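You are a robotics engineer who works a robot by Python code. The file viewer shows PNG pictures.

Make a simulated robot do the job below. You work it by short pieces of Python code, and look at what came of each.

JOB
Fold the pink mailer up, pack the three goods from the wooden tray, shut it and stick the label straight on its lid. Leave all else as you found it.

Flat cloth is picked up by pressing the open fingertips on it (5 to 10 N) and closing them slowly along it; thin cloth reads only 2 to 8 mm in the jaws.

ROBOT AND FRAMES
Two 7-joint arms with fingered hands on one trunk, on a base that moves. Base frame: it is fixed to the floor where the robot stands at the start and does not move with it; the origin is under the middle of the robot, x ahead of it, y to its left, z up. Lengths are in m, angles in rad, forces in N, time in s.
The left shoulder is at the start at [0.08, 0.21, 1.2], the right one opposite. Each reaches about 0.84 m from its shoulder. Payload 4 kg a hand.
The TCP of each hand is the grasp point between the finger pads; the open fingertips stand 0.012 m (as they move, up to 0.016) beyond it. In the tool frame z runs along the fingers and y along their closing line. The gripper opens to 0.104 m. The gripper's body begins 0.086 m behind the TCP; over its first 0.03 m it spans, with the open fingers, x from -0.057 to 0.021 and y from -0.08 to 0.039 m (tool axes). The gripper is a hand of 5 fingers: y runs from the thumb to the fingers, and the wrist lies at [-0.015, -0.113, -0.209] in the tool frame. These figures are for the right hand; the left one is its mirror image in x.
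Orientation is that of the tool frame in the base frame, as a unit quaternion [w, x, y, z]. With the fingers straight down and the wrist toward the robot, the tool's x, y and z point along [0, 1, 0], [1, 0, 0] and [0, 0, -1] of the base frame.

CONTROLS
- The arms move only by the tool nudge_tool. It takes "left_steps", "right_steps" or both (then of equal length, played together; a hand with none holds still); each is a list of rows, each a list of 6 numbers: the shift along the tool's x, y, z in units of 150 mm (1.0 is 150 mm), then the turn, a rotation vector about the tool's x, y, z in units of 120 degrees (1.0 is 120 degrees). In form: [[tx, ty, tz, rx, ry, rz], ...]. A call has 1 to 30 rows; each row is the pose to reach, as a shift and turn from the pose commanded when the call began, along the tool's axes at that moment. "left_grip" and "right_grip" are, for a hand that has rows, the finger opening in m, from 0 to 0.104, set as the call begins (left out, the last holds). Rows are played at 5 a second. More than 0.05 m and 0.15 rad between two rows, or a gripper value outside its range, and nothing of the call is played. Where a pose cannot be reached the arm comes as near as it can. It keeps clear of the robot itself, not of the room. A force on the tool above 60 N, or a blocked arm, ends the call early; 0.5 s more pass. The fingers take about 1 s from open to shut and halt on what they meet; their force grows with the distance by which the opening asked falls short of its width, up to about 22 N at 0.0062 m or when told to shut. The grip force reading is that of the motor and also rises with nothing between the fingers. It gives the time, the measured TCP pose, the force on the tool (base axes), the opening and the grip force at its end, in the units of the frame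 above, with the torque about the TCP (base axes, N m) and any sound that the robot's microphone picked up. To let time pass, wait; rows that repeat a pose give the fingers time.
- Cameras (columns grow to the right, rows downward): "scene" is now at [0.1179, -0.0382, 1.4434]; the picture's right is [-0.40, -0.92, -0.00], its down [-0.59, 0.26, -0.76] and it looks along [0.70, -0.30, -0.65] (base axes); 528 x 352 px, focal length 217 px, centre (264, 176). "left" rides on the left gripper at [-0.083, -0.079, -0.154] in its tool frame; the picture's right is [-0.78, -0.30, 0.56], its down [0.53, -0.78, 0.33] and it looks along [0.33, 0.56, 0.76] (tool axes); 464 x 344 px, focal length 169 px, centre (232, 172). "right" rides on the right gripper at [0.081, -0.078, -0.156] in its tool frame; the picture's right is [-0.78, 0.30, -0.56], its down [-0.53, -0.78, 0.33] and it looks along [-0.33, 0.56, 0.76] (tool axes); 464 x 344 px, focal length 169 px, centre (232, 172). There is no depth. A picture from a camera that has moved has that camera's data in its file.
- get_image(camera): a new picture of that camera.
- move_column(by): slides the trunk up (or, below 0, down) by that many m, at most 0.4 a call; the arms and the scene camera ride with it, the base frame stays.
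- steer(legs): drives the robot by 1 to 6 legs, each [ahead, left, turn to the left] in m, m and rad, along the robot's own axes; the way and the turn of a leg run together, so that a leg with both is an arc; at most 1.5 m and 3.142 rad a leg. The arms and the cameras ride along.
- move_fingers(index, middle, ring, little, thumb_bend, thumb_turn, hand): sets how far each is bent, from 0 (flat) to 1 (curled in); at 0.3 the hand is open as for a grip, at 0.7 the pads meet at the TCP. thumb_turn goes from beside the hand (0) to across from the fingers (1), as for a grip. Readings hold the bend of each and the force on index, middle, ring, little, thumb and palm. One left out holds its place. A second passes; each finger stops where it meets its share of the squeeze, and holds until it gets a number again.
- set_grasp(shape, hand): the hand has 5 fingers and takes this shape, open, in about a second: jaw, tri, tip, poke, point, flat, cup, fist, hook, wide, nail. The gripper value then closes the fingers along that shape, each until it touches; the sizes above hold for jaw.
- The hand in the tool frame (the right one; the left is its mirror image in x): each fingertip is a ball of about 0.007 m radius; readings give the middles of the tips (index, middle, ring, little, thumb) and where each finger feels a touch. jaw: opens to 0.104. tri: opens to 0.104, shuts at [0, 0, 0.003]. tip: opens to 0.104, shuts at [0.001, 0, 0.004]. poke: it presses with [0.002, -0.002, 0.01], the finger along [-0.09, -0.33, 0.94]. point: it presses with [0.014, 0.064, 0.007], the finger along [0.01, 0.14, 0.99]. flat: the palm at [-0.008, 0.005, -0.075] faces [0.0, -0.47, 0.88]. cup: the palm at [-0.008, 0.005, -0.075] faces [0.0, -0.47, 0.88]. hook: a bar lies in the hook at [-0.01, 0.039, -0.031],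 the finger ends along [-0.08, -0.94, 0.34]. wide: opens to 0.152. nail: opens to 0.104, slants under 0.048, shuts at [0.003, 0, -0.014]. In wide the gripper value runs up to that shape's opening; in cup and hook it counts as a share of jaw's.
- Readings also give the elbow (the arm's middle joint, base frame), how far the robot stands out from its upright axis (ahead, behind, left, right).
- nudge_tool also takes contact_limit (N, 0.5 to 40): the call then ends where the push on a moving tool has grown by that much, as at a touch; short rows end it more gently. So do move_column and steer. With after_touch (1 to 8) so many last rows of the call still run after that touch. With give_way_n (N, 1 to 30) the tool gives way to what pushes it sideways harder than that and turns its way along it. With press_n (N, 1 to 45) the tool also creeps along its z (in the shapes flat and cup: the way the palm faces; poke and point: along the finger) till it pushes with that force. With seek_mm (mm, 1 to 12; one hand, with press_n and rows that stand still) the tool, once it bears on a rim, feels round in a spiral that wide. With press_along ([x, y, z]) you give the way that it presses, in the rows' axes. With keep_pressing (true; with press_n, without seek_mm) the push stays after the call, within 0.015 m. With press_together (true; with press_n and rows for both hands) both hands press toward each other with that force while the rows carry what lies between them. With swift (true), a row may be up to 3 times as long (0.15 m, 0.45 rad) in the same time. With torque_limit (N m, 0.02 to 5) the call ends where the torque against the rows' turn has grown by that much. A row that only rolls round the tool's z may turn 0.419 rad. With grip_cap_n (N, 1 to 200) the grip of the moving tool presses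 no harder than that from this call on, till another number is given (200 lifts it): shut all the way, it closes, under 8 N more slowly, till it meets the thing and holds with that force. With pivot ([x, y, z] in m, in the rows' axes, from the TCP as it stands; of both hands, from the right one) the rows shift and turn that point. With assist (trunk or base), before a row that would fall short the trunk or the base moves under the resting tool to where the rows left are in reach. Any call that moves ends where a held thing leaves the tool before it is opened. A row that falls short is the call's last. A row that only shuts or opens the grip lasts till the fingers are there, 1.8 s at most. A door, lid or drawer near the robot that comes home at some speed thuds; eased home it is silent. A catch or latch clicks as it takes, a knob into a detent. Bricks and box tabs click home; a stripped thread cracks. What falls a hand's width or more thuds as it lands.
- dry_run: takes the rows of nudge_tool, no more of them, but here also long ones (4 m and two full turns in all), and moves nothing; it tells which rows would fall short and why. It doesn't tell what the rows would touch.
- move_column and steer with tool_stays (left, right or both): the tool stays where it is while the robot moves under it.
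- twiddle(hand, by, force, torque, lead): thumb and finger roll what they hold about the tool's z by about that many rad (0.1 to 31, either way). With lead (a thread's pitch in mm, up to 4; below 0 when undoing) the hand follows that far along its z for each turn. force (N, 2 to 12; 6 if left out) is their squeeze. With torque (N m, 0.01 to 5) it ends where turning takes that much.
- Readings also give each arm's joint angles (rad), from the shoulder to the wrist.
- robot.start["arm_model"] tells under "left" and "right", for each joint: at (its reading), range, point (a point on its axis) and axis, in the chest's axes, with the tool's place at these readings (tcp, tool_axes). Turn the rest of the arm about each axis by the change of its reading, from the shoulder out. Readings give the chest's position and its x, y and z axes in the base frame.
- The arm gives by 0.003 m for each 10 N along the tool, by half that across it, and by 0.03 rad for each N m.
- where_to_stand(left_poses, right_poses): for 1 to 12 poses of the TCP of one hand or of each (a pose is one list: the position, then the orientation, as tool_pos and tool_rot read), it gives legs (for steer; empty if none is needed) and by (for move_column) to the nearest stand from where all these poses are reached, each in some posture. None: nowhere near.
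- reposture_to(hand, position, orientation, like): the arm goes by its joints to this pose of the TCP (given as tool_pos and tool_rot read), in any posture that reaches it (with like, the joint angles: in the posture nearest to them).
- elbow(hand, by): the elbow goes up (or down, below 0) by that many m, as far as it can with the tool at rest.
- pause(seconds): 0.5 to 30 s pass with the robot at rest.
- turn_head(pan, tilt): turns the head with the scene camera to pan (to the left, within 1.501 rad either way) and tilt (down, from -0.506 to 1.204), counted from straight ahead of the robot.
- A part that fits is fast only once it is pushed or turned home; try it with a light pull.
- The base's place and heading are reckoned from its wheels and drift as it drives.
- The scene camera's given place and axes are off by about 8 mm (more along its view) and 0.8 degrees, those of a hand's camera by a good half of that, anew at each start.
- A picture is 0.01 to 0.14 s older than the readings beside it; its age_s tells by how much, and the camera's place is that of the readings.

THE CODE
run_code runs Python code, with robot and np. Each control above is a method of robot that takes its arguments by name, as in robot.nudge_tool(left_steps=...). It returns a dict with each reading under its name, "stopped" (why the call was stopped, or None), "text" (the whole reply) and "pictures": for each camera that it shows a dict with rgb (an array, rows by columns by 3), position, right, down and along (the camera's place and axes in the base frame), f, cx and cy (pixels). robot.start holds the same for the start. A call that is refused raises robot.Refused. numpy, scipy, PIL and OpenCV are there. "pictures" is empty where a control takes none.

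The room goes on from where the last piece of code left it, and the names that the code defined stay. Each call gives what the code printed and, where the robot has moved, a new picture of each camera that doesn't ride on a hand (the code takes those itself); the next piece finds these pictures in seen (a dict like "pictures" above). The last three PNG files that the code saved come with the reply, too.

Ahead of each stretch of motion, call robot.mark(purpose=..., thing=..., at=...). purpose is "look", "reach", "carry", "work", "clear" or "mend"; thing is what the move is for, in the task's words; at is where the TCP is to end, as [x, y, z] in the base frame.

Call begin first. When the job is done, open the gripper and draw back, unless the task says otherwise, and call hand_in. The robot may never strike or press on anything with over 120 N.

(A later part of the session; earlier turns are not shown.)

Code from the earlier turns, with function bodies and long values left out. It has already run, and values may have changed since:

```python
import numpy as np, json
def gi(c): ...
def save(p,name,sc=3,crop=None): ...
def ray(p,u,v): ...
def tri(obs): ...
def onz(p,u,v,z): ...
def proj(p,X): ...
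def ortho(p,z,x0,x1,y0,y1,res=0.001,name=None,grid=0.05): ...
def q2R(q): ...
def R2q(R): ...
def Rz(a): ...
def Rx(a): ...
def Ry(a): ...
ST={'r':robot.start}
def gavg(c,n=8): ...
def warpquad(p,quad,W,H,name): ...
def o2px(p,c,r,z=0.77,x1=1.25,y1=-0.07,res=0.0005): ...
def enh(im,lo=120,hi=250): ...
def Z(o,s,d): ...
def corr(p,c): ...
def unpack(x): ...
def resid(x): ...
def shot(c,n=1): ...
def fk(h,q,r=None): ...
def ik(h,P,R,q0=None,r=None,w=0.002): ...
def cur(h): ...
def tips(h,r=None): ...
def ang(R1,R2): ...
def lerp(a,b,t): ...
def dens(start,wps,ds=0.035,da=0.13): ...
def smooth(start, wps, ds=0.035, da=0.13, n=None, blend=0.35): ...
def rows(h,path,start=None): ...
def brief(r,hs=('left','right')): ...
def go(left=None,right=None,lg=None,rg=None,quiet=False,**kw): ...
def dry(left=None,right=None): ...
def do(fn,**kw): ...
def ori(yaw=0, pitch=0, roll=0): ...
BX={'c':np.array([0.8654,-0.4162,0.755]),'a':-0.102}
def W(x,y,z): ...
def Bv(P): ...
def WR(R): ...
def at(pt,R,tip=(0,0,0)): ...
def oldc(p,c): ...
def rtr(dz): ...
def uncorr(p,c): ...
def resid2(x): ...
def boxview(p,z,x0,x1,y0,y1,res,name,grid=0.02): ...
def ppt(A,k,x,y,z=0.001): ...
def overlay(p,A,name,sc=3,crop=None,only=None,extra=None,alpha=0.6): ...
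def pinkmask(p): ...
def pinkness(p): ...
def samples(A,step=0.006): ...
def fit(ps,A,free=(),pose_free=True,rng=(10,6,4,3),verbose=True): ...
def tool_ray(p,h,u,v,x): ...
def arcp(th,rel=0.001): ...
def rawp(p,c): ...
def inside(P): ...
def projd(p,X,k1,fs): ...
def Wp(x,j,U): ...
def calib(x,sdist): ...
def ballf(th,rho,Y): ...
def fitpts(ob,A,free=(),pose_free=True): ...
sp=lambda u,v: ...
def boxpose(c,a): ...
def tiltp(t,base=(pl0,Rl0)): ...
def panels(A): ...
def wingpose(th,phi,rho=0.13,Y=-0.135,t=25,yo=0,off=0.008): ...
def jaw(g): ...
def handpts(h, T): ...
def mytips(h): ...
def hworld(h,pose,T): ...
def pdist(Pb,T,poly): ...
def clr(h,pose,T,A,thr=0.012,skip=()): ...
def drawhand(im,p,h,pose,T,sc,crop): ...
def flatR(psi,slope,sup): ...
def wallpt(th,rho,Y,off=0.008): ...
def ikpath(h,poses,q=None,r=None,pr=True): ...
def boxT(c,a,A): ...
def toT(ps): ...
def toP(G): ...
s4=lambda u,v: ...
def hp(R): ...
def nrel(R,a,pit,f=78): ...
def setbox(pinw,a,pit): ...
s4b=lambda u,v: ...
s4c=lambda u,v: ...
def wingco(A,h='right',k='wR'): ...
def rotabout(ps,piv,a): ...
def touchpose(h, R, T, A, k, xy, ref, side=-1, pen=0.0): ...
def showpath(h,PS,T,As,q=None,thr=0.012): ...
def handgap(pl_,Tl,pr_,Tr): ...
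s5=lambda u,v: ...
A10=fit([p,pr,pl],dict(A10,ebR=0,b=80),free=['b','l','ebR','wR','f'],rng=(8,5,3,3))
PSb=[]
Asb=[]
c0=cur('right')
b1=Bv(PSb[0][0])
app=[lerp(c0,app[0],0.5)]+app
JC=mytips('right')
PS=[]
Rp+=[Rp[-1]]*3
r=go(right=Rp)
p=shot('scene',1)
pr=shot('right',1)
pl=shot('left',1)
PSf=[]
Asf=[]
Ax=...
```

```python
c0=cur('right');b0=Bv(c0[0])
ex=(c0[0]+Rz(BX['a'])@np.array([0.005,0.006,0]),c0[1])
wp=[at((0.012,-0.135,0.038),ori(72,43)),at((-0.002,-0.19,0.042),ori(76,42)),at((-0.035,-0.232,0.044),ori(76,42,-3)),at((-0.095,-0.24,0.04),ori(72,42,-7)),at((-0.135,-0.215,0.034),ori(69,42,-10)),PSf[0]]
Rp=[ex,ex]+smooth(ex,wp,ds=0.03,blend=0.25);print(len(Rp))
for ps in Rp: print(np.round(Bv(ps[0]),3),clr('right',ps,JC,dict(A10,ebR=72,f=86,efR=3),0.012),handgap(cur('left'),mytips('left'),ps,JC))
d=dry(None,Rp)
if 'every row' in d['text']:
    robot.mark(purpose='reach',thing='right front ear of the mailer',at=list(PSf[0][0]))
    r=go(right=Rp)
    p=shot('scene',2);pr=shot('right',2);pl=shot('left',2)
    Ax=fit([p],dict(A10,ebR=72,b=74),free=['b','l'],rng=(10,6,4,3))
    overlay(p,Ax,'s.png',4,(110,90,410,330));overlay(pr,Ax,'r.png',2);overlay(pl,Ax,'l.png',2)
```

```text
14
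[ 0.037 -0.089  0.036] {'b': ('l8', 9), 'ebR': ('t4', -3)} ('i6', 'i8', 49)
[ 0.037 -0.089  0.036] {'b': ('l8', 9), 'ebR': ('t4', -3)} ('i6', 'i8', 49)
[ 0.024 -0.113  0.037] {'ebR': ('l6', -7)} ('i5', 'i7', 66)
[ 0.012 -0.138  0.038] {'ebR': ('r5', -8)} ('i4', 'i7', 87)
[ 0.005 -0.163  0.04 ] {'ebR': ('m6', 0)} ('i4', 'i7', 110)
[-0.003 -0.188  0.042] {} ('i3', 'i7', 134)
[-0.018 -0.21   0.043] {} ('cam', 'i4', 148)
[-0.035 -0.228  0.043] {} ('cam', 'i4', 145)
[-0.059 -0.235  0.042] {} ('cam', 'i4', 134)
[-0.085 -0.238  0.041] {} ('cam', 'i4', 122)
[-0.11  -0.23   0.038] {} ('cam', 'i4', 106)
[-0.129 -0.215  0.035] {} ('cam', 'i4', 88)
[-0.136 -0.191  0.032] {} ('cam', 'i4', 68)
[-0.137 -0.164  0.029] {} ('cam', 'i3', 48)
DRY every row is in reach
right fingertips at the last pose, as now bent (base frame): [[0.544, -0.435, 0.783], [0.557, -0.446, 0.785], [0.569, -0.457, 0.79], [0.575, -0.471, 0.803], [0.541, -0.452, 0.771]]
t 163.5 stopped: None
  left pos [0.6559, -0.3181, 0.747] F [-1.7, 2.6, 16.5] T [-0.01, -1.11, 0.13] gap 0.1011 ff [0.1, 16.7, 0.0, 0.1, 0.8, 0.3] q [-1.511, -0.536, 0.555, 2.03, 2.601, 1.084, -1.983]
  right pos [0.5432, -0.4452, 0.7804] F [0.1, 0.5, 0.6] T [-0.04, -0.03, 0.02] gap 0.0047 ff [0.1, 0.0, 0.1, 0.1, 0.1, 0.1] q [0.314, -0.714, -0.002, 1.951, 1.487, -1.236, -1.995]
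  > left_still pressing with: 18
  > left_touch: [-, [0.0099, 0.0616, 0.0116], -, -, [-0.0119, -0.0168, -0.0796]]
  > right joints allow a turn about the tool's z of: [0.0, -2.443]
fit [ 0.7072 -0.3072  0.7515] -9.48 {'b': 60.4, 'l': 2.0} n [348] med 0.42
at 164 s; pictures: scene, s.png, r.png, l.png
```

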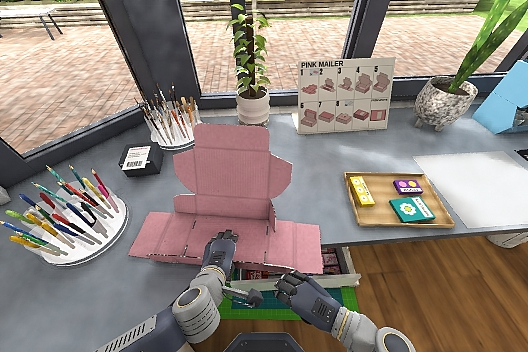

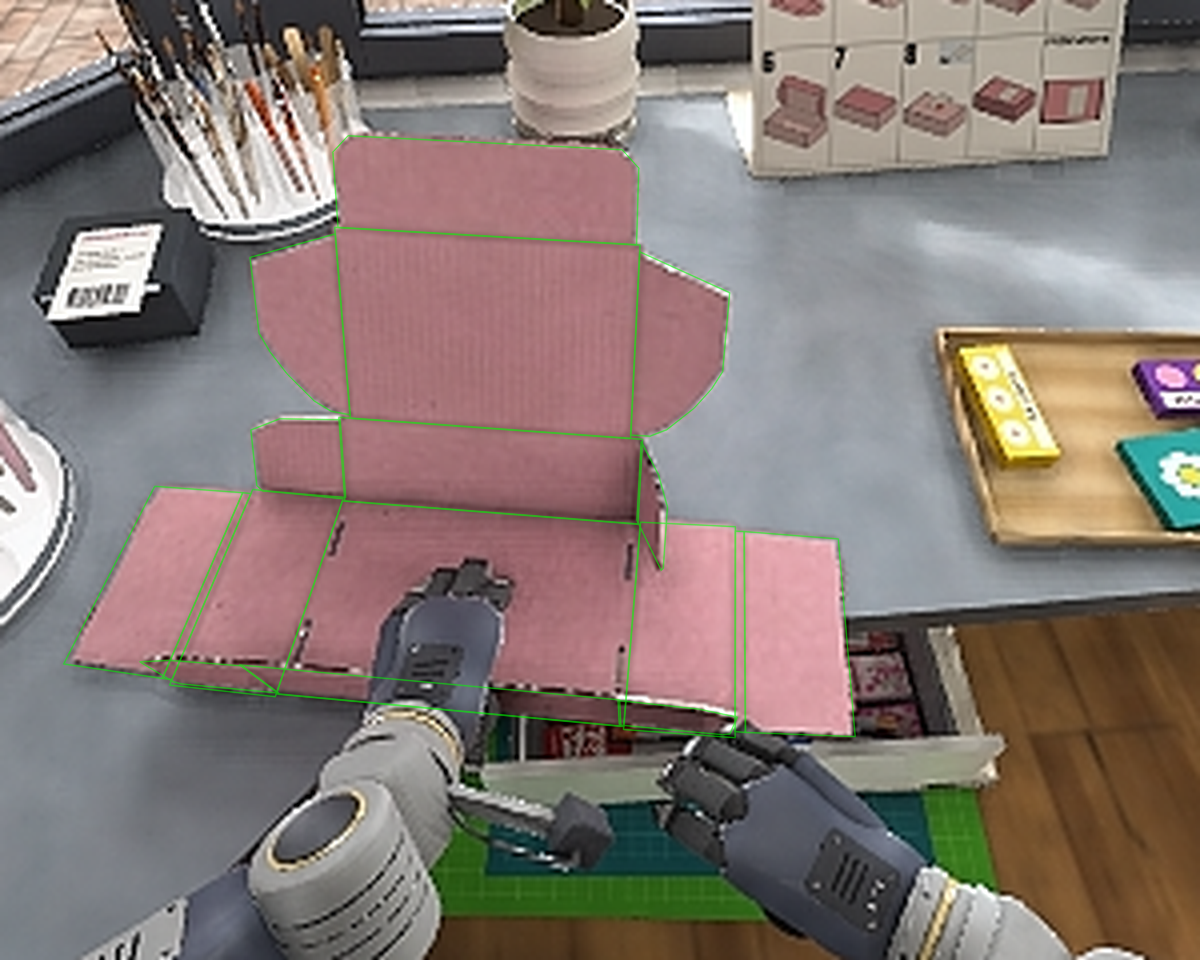

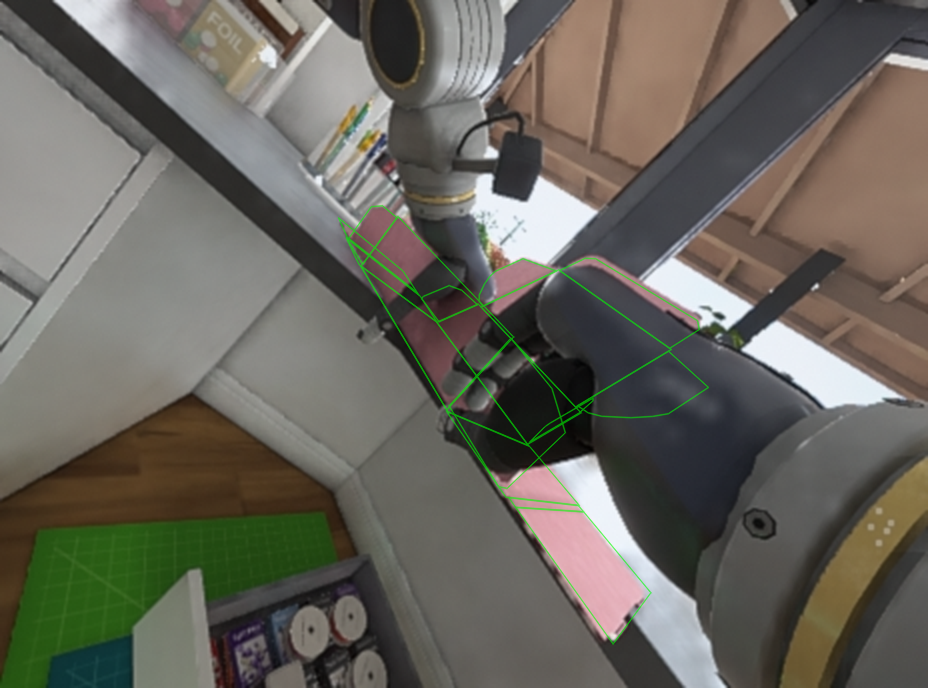

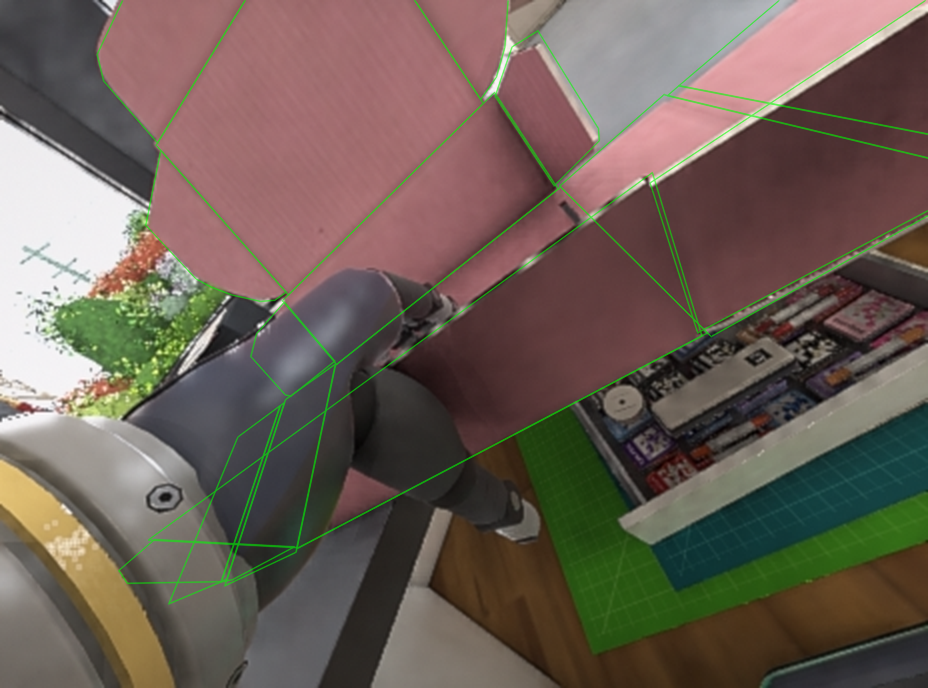

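```python
A10.update(b=60,l=2,ebR=75)
Rp=smooth(cur('right'),PSf[1:],ds=0.017,da=0.12,blend=0.15);Rp+=[Rp[-1]]*3;print(len(Rp))
d=dry(None,Rp)
if 'every row' in d['text']:
    robot.mark(purpose='work',thing='right front ear, folded in',at=list(PSf[-1][0]))
    r=go(right=Rp)
    p=shot('scene',1);pr=shot('right',1);pl=shot('left',1)
    Ax=dict(A10,efR=135,f=80)
    overlay(p,Ax,'s.png',4,(110,90,410,330));overlay(pr,Ax,'r.png',2);overlay(pl,Ax,'l.png',2)
```

```text
13
DRY every row is in reach
right fingertips at the last pose, as now bent (base frame): [[0.638, -0.393, 0.788], [0.655, -0.392, 0.788], [0.672, -0.393, 0.792], [0.687, -0.399, 0.802], [0.645, -0.407, 0.776]]
t 167.0 stopped: None
  left pos [0.6561, -0.3186, 0.7473] F [-2.8, 2.2, 19.0] T [-0.07, -1.24, 0.15] gap 0.1012 ff [0.0, 18.5, 0.1, 0.1, 0.7, 0.2] q [-1.51, -0.538, 0.552, 2.03, 2.595, 1.082, -1.979]
  right pos [0.6454, -0.4035, 0.7852] F [0.3, -0.8, -1.3] T [-0.01, -0.03, -0.03] gap 0.0053 ff [1.0, 0.0, 0.0, 0.0, 0.1, 0.0] q [0.054, 0.187, -0.051, 1.347, 1.396, -1.698, -1.632]
  > left_mean force: [-3.23, 2.64, 18.75]
  > left_still pressing with: 18
  > left_touch: [-, [0.01, 0.0623, 0.0103], -, -, [-0.0109, -0.0174, -0.0803]]
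  > right_mean force: [0.6, -0.87, -0.31]
  > right_touch: [[0.01, 0.0115, 0.0115], -, -, -, -]
  > right joints allow a turn about the tool's z of: [3.142, -1.92]
at 167 s; pictures: scene, s.png, r.png, l.png
```

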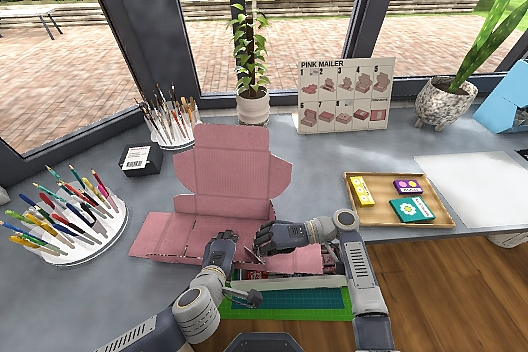

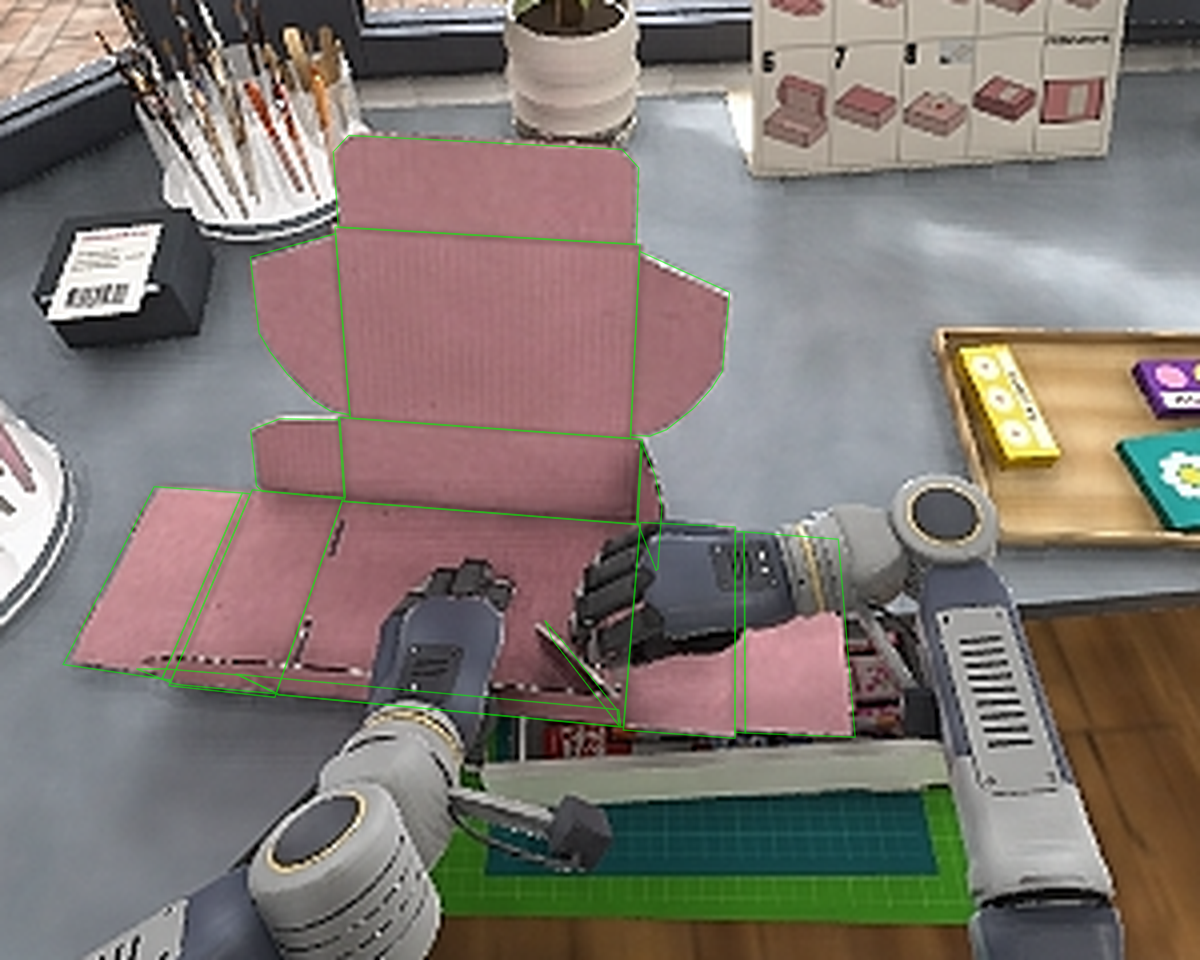

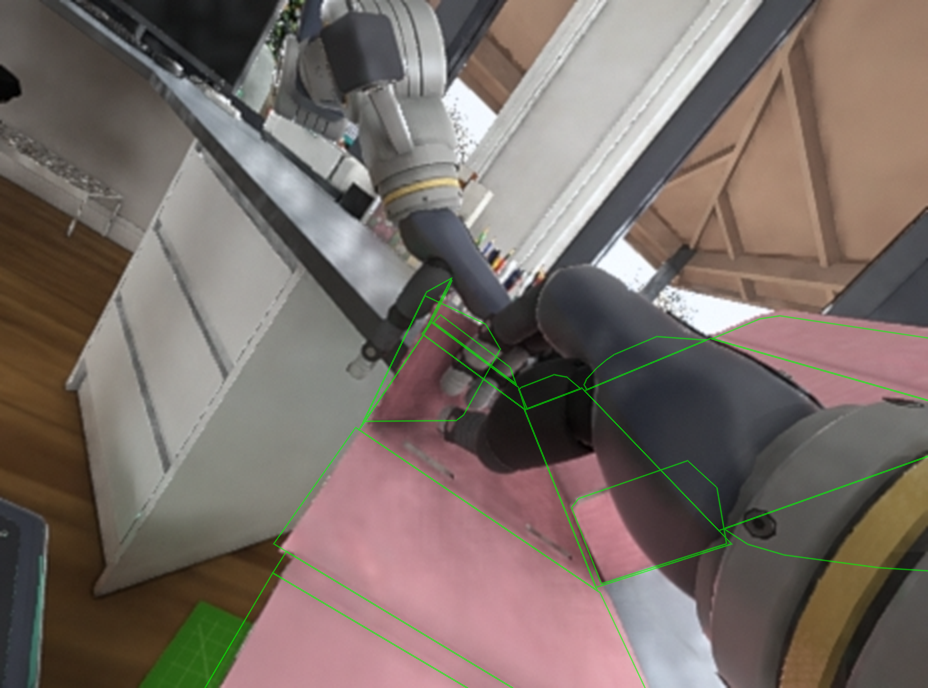

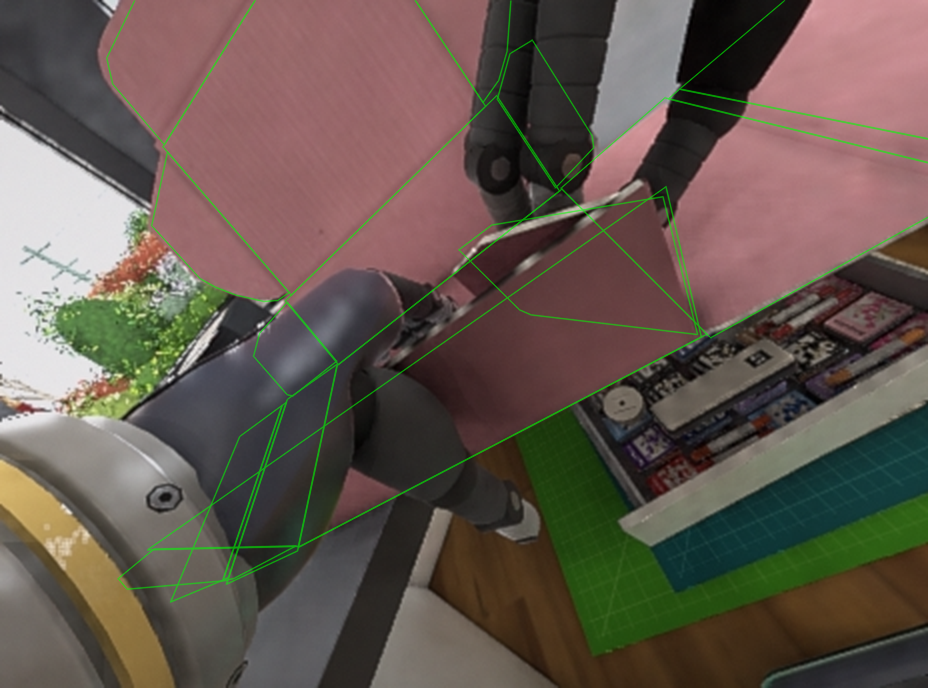

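```python
A11=dict(A10,efR=76,ebR=75,f=85,b=60,sR=2.5)
def sideA(A,s,al,n='R',**kw):
    B=dict(A);B.update({'s'+n:s,'p'+n:al/2,'i'+n:al/2});B.update(kw);return B
TL=mytips('left');cl=cur('left')
for dy in(0,0.03,0.045):
    pl_=(cl[0]+Rz(BX['a'])@np.array([0,dy,0]),cl[1])
    print(dy,[clr('left',pl_,TL,sideA(A11,92,al),0.03).get('iR') for al in(50,70,90,110,130)],np.round(pl_[0]+pl_[1]@np.array(ST['r']['left_fingertips'][4]),3))
pl_=(cl[0]+Rz(BX['a'])@np.array([0,0.04,0]),cl[1])
PS=[];As=[];Ts=[]
for s,al,X,rho,psi,pit,g in[(2.5,0,-0.047,0.125,80,68,.104),(15,0,-0.047,0.125,80,69,.104),(35,0,-0.044,0.125,82,68,.104),(55,0,-0.035,0.125,85,63,.104),(75,0,-0.018,0.125,88,55,.104),(90,0,-0.002,0.127,90,47,.104),(92,30,0.003,0.129,90,38,.046),(92,60,0.003,0.131,90,27,.046),(92,90,0.003,0.131,90,14,.046),(91,115,0.003,0.131,90,5,.046),(90,135,0.003,0.137,90,0,.046)]:
    T=jaw(g);Ax=sideA(A11,s,al,efR=max(76,s),ebR=max(75,s),b=60 if al<70 else 85)
    ps,nm=touchpose('right',ori(psi,pit),T,Ax,'iR',(X,-0.124-rho),T[1],pen=0.0 if s>5 else -0.008);PS.append(ps);As.append(Ax);Ts.append(T)
q=None
for ps,Ax,T in zip(PS,As,Ts):
    q,e,J=ik('right',*ps,q);tp=Bv(ps[0]+T@ps[1].T)
    print(np.round(Bv(ps[0]),3),'mid',np.round(tp[1],3),'th',np.round(tp[4],3),np.round(q,2),round(e,4),clr('right',ps,T,Ax,0.01),handgap(pl_,TL,ps,T),'wrz',round(J[5][2],2))
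```

```text
0 [None, ('palm', 12), ('palm', 1), ('i3', 11), ('i6', 26)] [ 0.6  -0.31  0.73]
0.03 [None, None, None, None, None] [ 0.605 -0.28   0.73 ]
0.045 [None, None, None, None, None] [ 0.608 -0.266  0.73 ]
[-0.062 -0.274 -0.08 ] mid [-0.047 -0.25  -0.027] th [-0.066 -0.294 -0.136] [ 0.9   0.32 -0.5   0.4   1.72 -1.99 -2.41] 0.0002 {'iR': ('m5', 8)} ('cam', 'i8', 235) wrz 0.65
[-0.062 -0.272 -0.036] mid [-0.047 -0.249  0.017] th [-0.066 -0.291 -0.093] [ 1.14  0.2  -0.68  0.73  1.77 -1.99 -2.19] 0.0 {'iR': ('m6', 0)} ('cam', 'i8', 210) wrz 0.68
[-0.058 -0.256  0.012] mid [-0.044 -0.232  0.065] th [-0.061 -0.276 -0.044] [ 1.19  0.1  -0.66  1.03  1.74 -1.98 -1.96] 0.0 {'iR': ('i8', 0)} ('cam', 'i8', 179) wrz 0.74
[-0.049 -0.232  0.048] mid [-0.035 -0.203  0.099] th [-0.051 -0.257 -0.007] [ 1.15  0.07 -0.69  1.25  1.72 -1.9  -1.79] 0.0 {'iR': ('i8', 0)} ('cam', 'i8', 153) wrz 0.79
[-0.03  -0.201  0.074] mid [-0.018 -0.164  0.12 ] th [-0.031 -0.234  0.023] [ 1.05  0.13 -0.76  1.41  1.68 -1.75 -1.63] 0.0 {'iR': ('m8', 0)} ('cam', 'i8', 136) wrz 0.85
[-0.013 -0.175  0.088] mid [-0.002 -0.132  0.128] th [-0.013 -0.215  0.042] [ 0.94  0.23 -0.81  1.49  1.63 -1.62 -1.5 ] 0.0 {'iR': ('m8', 0)} ('cam', 'i8', 133) wrz 0.9
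[-0.008 -0.128  0.112] mid [ 0.003 -0.102  0.127] th [-0.008 -0.151  0.091] [ 0.79  0.3  -0.87  1.64  1.5  -1.45 -1.26] 0.0 {'iR': ('m8', 0)} ('palm', 'i8', 112) wrz 0.96
[-0.008 -0.108  0.103] mid [ 0.003 -0.079  0.113] th [-0.008 -0.134  0.086] [ 0.69  0.39 -0.93  1.69  1.33 -1.39 -1.08] 0.0 {'sR': ('t8', 8), 'pR': ('t8', 8), 'iR': ('m8', 0)} ('palm', 'i8', 88) wrz 0.99
[-0.008 -0.099  0.085] mid [ 0.003 -0.068  0.089] th [-0.008 -0.128  0.075] [ 0.57  0.5  -0.99  1.7   1.15 -1.39 -0.88] 0.0 {'efR': ('t8', 5), 'sR': ('t8', -1), 'pR': ('t8', -1), 'iR': ('m8', 0)} ('i2', 'i8', 71) wrz 1.01
[-0.008 -0.089  0.094] mid [ 0.003 -0.058  0.092] th [-0.008 -0.119  0.088] [ 0.44  0.63 -1.    1.69  1.06 -1.44 -0.68] 0.0 {'sR': ('t8', 3), 'pR': ('t8', 0), 'iR': ('t8', 0)} ('i2', 'i7', 62) wrz 1.04
[-0.008 -0.074  0.082] mid [ 0.003 -0.044  0.078] th [-0.008 -0.105  0.079] [ 0.35  0.68 -1.02  1.64  1.01 -1.43 -0.6 ] 0.0 {'sR': ('t7', 8), 'pR': ('t7', 3), 'iR': ('t8', 0)} ('i2', 'i7', 42) wrz 1.04
at 167 s; pictures: none, as the robot has not moved
```

```python
x,res=tri([(p,110+482/4,90+765/4),(pl,620/2,522/2)]);print(x,res)
print(onz(p,110+1003/4,90+737/4,x[2]))
save(p,'s.png',4,(200,230,400,352))
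```

```text
[ 0.7529 -0.2455  0.1812] [0.0002 0.0002]
[ 0.7358 -0.9261  0.1812]
at 167 s; pictures: s.png
```

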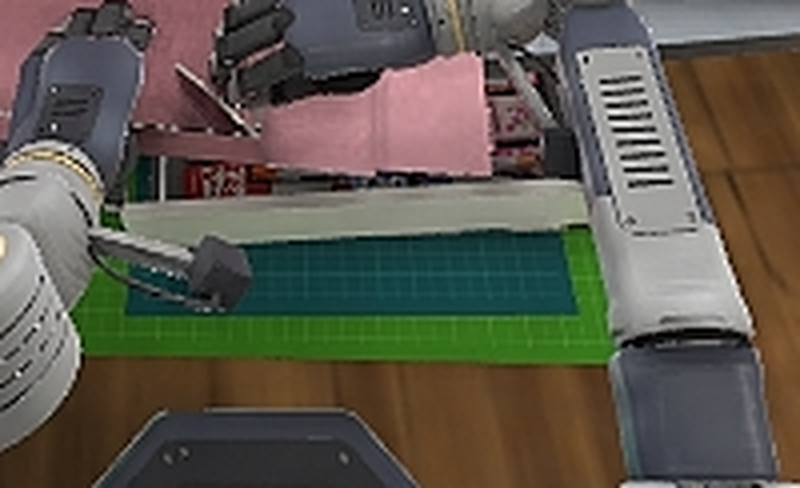

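```python
c0=cur('right')
def tipat(pt,R,g=.104,i=1): return at(pt,R,jaw(g)[i])
un=tipat((-0.047,-0.252,-0.027),ori(71,67))
wp=[at((-0.042,-0.15,0.058),ori(95,43)),at((-0.055,-0.25,0.074),ori(85,47)),at((-0.072,-0.345,0.02),ori(76,56)),tipat((-0.056,-0.31,-0.012),ori(72,65)),tipat((-0.05,-0.285,-0.026),ori(71,67)),un]
Rp=smooth(c0,wp,ds=0.035,blend=0.2);print(len(Rp))
q=None
for i,ps in enumerate(Rp):
    T=jaw(min(.104,0.004+0.025*(i+1)));q,e,J=ik('right',*ps,q);print(np.round(Bv(ps[0]),3),clr('right',ps,T,A11,0.015),np.round(q[5],2),round(e,4))
cl=cur('left');sh=Rz(BX['a'])@np.array([0.002,0.04,0])
L=[cl]*3+[(cl[0]+sh*t+[0,0,z],cl[1]) for t,z in[(0,0.01),(0.1,0.018),(0.35,0.02),(0.65,0.02),(0.9,0.017),(1,0.011),(1,0.005),(1,0.001),(1,0)]]
d=dry(L,Rp)
```

```text
13
[-0.043 -0.133  0.049] {'efR': ('i7', 4)} -1.73 0.0
[-0.044 -0.163  0.06 ] {'efR': ('m8', -3)} -1.78 0.0
[-0.048 -0.194  0.065] {} -1.84 0.0
[-0.052 -0.226  0.07 ] {'iR': ('t8', 10)} -1.91 0.0
[-0.056 -0.256  0.069] {'iR': ('t8', 13)} -1.98 0.0
[-0.061 -0.284  0.055] {} -1.99 0.0005
[-0.066 -0.311  0.039] {} -1.99 0.0001
[-0.071 -0.336  0.022] {} -1.99 0.0
[-0.073 -0.342 -0.005] {} -1.98 0.0
[-0.074 -0.337 -0.036] {} -1.96 0.0
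[-0.074 -0.328 -0.064] {} -1.94 0.0
[-0.069 -0.304 -0.077] {} -1.9 0.0
[-0.066 -0.274 -0.08 ] {'iR': ('m5', 8)} -1.85 0.0
DRY every row is in reach
left fingertips at the last pose, as now bent (base frame): [[0.72, -0.294, 0.747], [0.723, -0.277, 0.745], [0.724, -0.261, 0.749], [0.72, -0.244, 0.766], [0.607, -0.27, 0.721]]
right fingertips at the last pose, as now bent (base frame): [[0.594, -0.555, 0.678], [0.609, -0.564, 0.679], [0.623, -0.574, 0.679], [0.631, -0.59, 0.687], [0.595, -0.565, 0.661]]
at 167 s; pictures: scene
```

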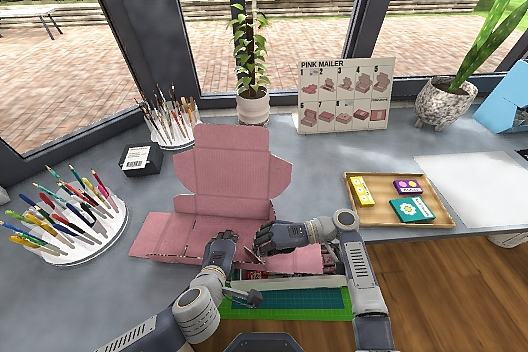

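```python
wp[0]=at((-0.04,-0.15,0.066),ori(93,42));wp[1]=at((-0.055,-0.25,0.082),ori(82,45))
Rp=smooth(c0,wp,ds=0.035,blend=0.2)
L=[cl]*3+[(cl[0]+sh*t+[0,0,z],cl[1]) for t,z in[(0,0.016),(0.08,0.027),(0.35,0.03),(0.65,0.03),(0.92,0.026),(1,0.017),(1,0.009),(1,0.003),(1,0)]]
robot.mark(purpose='reach',thing='underside of the right side flap',at=list(un[0]))
r=go(left=L,right=Rp,rg=0.104)
p=shot('scene',3);pr=shot('right',2);pl=shot('left',2)
A11=fit([p,pl],A11,free=['b','l','sR','sL'],rng=(6,4,3))
overlay(p,A11,'s.png',4,(110,90,410,330));overlay(pr,A11,'r.png',2);overlay(pl,A11,'l.png',2);print(Bv(tips('right')),Bv(tips('left')))
```

```text
t 171.9 stopped: None
  left pos [0.6626, -0.2806, 0.746] F [-4.1, 0.6, 16.6] T [0.01, -1.02, 0.12] gap 0.0986 ff [1.5, 14.0, 0.0, 0.0, 0.0, 1.4] q [-1.431, -0.656, 0.583, 2.059, 2.686, 0.965, -2.011]
  right pos [0.5945, -0.5622, 0.6711] F [-0.6, 0.1, 0.3] T [0.03, -0.05, 0.02] gap 0.0966 ff [0.1, 0.1, 0.0, 0.0, 0.1, 0.1] q [-1.571, -0.283, 1.691, 0.637, 2.131, -1.784, -2.4]
  > left_touch: [[-0.0063, 0.0569, 0.0079], [0.0104, 0.0645, 0.0111], -, -, -]
  > left joints allow a turn about the tool's z of: [0.349, -5.411]
  > right joints allow a turn about the tool's z of: [0.175, -0.524]
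fit [ 0.7142 -0.3039  0.7515] -11.64 {'b': 61.4, 'l': 2.5, 'sR': 4.4, 'sL': 1.8} n [335, 141] med 0.51
[[-0.0634 -0.2501 -0.0276]
 [-0.0471 -0.2545 -0.0275]
 [-0.0312 -0.2625 -0.0262]
 [-0.0223 -0.2853 -0.0207]
 [-0.071  -0.2974 -0.1359]] [[ 0.0019  0.0092  0.0072]
 [ 0.0047  0.0264  0.0077]
 [-0.      0.0416  0.0094]
 [-0.0075  0.0571  0.0267]
 [-0.1132  0.0106 -0.0229]]
at 174 s; pictures: scene, s.png, r.png, l.png
```

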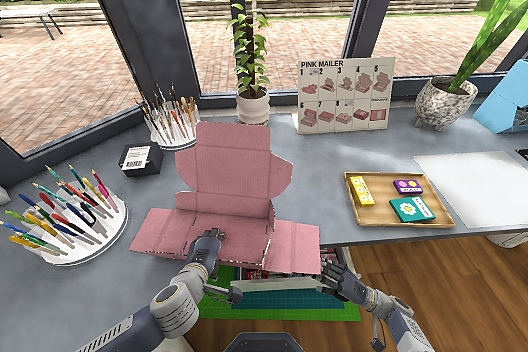

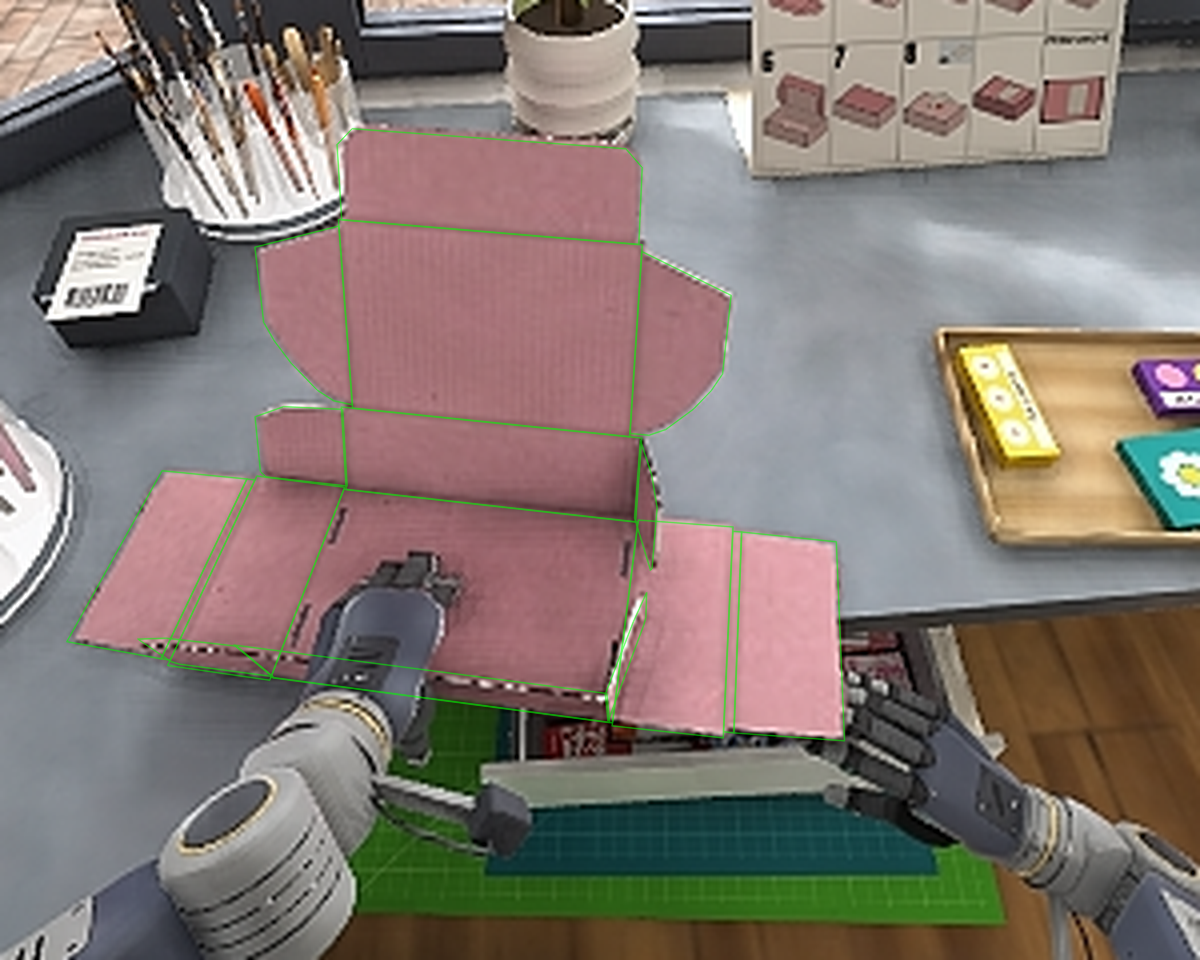

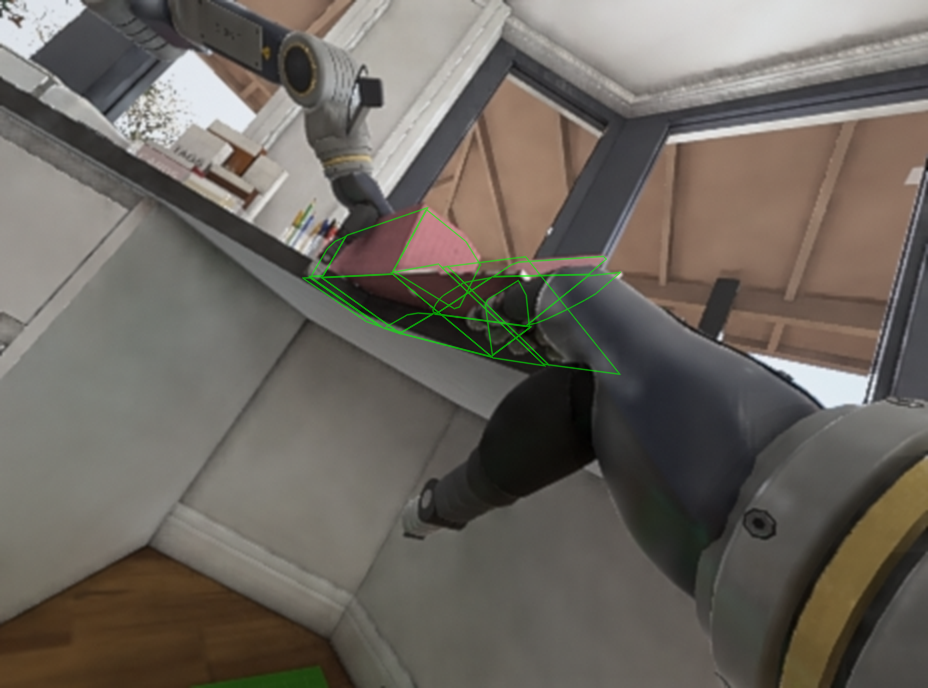

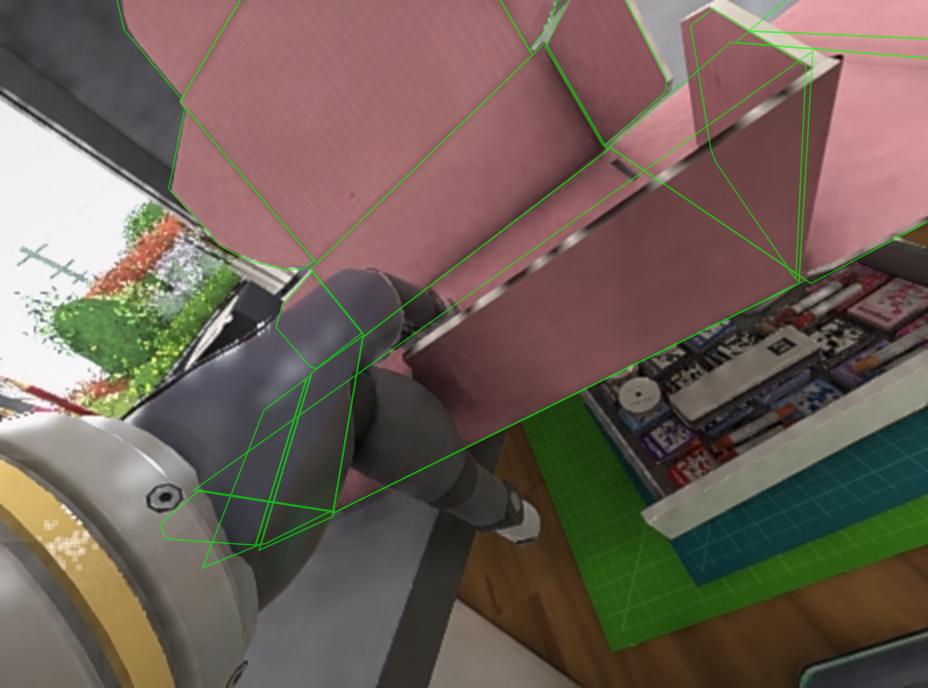

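```python
A11.update(f=80,efR=78);print(ST['r']['right_elbow'])
JOa=jaw(.104)
PS=[];As=[]
for s,X,rho,psi,pit in[(8,-0.047,0.127,73,67),(20,-0.046,0.127,74,68),(37,-0.043,0.126,77,67),(55,-0.034,0.126,81,63),(74,-0.018,0.126,86,55),(88,-0.002,0.127,90,47)]:
    Ax=sideA(A11,s,0,efR=max(78,s),ebR=max(75,s))
    ps,nm=touchpose('right',ori(psi,pit),JOa,Ax,'iR',(X,-0.124-rho),JOa[1]);PS.append(ps);As.append(Ax)
showpath('right',PS,JOa,As)
Rp=smooth(cur('right'),PS,ds=0.022,da=0.12,blend=0.15);print(len(Rp))
d=dry(None,Rp)
if 'every row' in d['text']:
    robot.mark(purpose='work',thing='right side wall, folded up',at=list(PS[-1][0]))
    r=go(right=Rp)
    p=shot('scene',2);pr=shot('right',2);pl=shot('left',2)
    Ax=sideA(A11,88,0,efR=88,ebR=88)
    overlay(p,Ax,'s.png',4,(110,90,410,330));overlay(pr,Ax,'r.png',2);overlay(pl,Ax,'l.png',2);print(r['right_elbow'])
```

```text
[0.3117, -0.6781, 0.8634]
[-0.065 -0.275 -0.054] [-1.26 -0.24  1.52  0.83  2.04 -1.77 -2.28] 0.0001 {'iR': ('m6', 0)}
[-0.064 -0.27  -0.022] [-1.06 -0.25  1.33  0.98  2.06 -1.75 -2.17] 0.0 {'iR': ('m6', 0)}
[-0.06  -0.254  0.016] [-0.98 -0.28  1.19  1.18  2.09 -1.67 -2.04] 0.0 {'iR': ('i8', 0)}
[-0.05  -0.232  0.048] [-1.06 -0.28  1.24  1.35  2.02 -1.59 -1.88] 0.0 {'iR': ('i8', 0)}
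[-0.032 -0.203  0.074] [-1.44 -0.34  1.46  1.48  1.96 -1.44 -1.7 ] 0.0 {'iR': ('i8', 0)}
[-0.013 -0.18   0.087] [-1.79 -0.48  1.62  1.52  1.95 -1.29 -1.56] 0.0 {'iR': ('m8', 0)}
11
DRY every row is in reach
right fingertips at the last pose, as now bent (base frame): [[0.67, -0.437, 0.88], [0.687, -0.44, 0.88], [0.703, -0.445, 0.883], [0.715, -0.464, 0.894], [0.659, -0.518, 0.795]]
t 178.5 stopped: None
  left pos [0.664, -0.2801, 0.7462] F [1.5, 0.0, 17.4] T [0.0, -1.06, 0.01] gap 0.1017 ff [0.1, 16.9, 0.0, 0.0, 0.6, 0.6] q [-1.429, -0.656, 0.585, 2.059, 2.676, 0.96, -2.005]
  right pos [0.6686, -0.4783, 0.8401] F [0.3, -1.8, -0.2] T [0.06, 0.0, 0.01] gap 0.0958 ff [0.0, 1.0, 0.1, 0.0, 0.0, 0.0] q [-1.824, -0.384, 1.766, 1.529, 1.834, -1.389, -1.513]
  > left_touch: [-, [0.0086, 0.0619, 0.0108], -, -, [-0.0105, -0.0186, -0.0749]]
  > right_touch: [-, [-0.0075, 0.0613, 0.012], -, -, -]
  > right joints allow a turn about the tool's z of: [2.793, 0.0]
[0.3357, -0.7076, 0.8695]
at 180 s; pictures: scene, s.png, r.png, l.png
```

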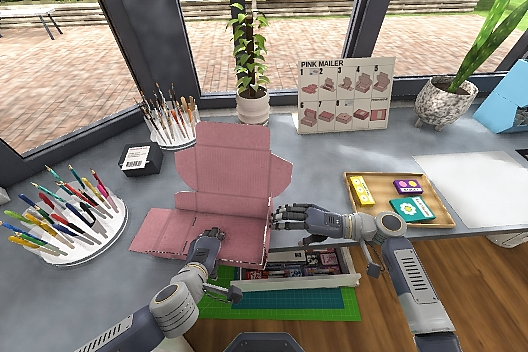

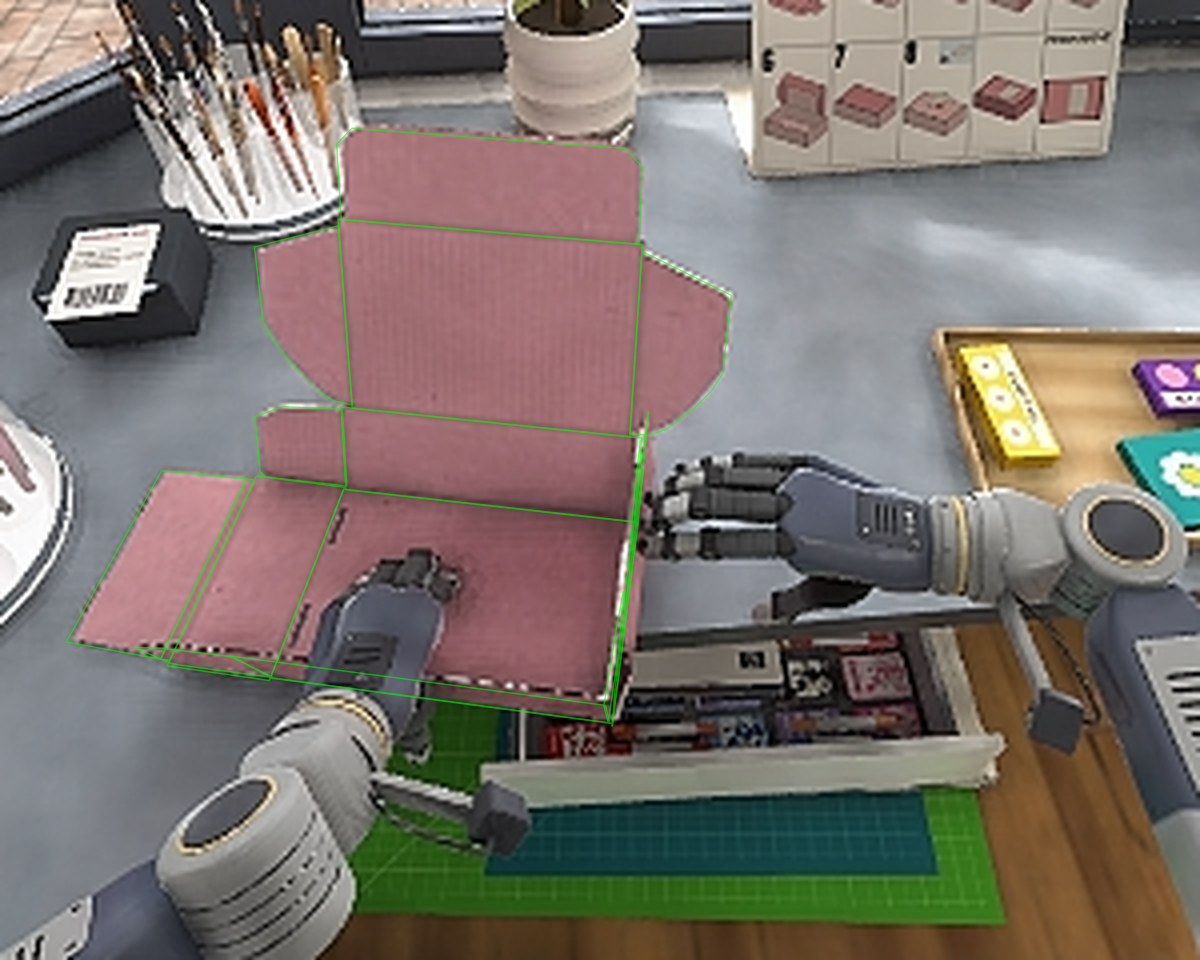

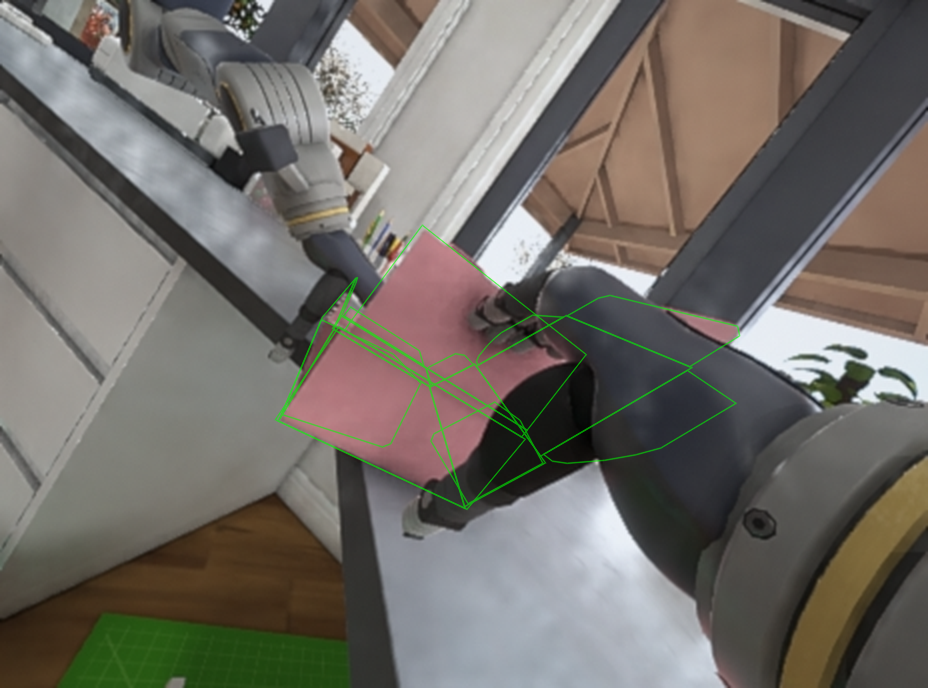

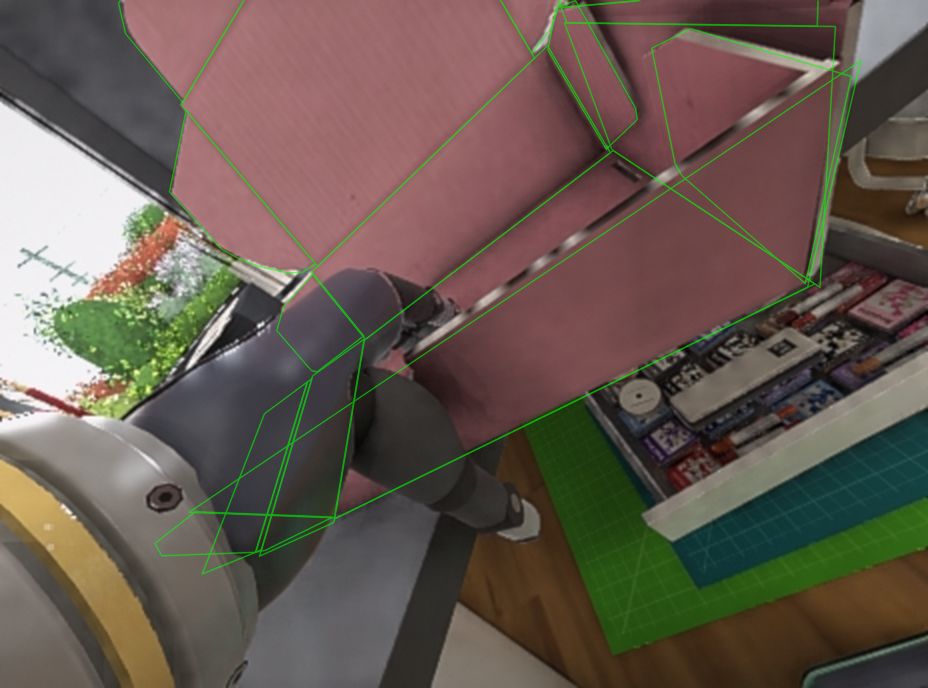

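```python
def tipon(A,k,x,y,off=0.0085): return ppt(A,k,x,y,0.001-off)
c0=cur('right');print(Bv(tips('right'))[1])
Rp=[]
for s,al,rho,pit,g in[(88,8,0.127,45,.085),(90,14,0.127,42,.066),(91,24,0.128,39,.052),(92,36,0.129,35,.05),(92,48,0.13,31,.05),(92,60,0.131,27,.05),(92,72,0.131,23,.05)]:
    Ax=sideA(A11,s,al);pt=tipon(Ax,'iR',0.001,-0.124-rho);ps=at(pt,ori(90,pit),jaw(g)[1]);Rp.append(ps);print(np.round(pt,3),np.round(Bv(ps[0]),3),clr('right',ps,jaw(g),Ax,0.01))
d=dry(None,Rp)
if 'every row' in d['text']:
    robot.mark(purpose='work',thing='right inner wall, rolled over the ears',at=list(Rp[-1][0]))
    r=go(right=Rp,rg=0.05)
    p=shot('scene',2);pr=shot('right',2);pl=shot('left',2)
    Ax=sideA(A11,92,72,efR=92,ebR=100,f=84)
    overlay(p,Ax,'s.png',4,(110,90,410,330));overlay(pr,Ax,'r.png',2);overlay(pl,Ax,'l.png',2);print(r['right_elbow'],r['right_fingertips'],Bv(tips('right')))
```

```text
[ 0.0017 -0.1373  0.1281]
[ 0.001 -0.13   0.129] [-0.01  -0.168  0.096] {'iR': ('m8', 1)}
[ 0.001 -0.121  0.129] [-0.01  -0.153  0.105] {'iR': ('m8', 1)}
[ 0.001 -0.11   0.128] [-0.01  -0.138  0.111] {'iR': ('m8', 1)}
[ 0.001 -0.098  0.125] [-0.01  -0.126  0.11 ] {'iR': ('m8', 0)}
[ 0.001 -0.088  0.12 ] [-0.01  -0.118  0.107] {'iR': ('m8', 1)}
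[ 0.001 -0.08   0.113] [-0.01  -0.11   0.102] {'efR': ('t8', 7), 'iR': ('m8', 0)}
[ 0.001 -0.074  0.104] [-0.01  -0.105  0.095] {'efR': ('t8', 3), 'sR': ('t8', 5), 'pR': ('t8', 5), 'iR': ('m8', 1)}
DRY right hand would fall short: row 2, 3, 4, 5, 6, 7 (row 2: joint 1 at its end (1 is at the shoulder); short by 0.007 m and 0.017 rad; another posture of the arm reaches the last pose; with assist the robot looks for a place from which the rows are in reach)
right fingertips at the last pose, as now bent (base frame): [[0.687, -0.351, 0.867], [0.704, -0.353, 0.865], [0.72, -0.357, 0.87], [0.733, -0.37, 0.886], [0.671, -0.458, 0.821]]
at 182 s; pictures: scene
```

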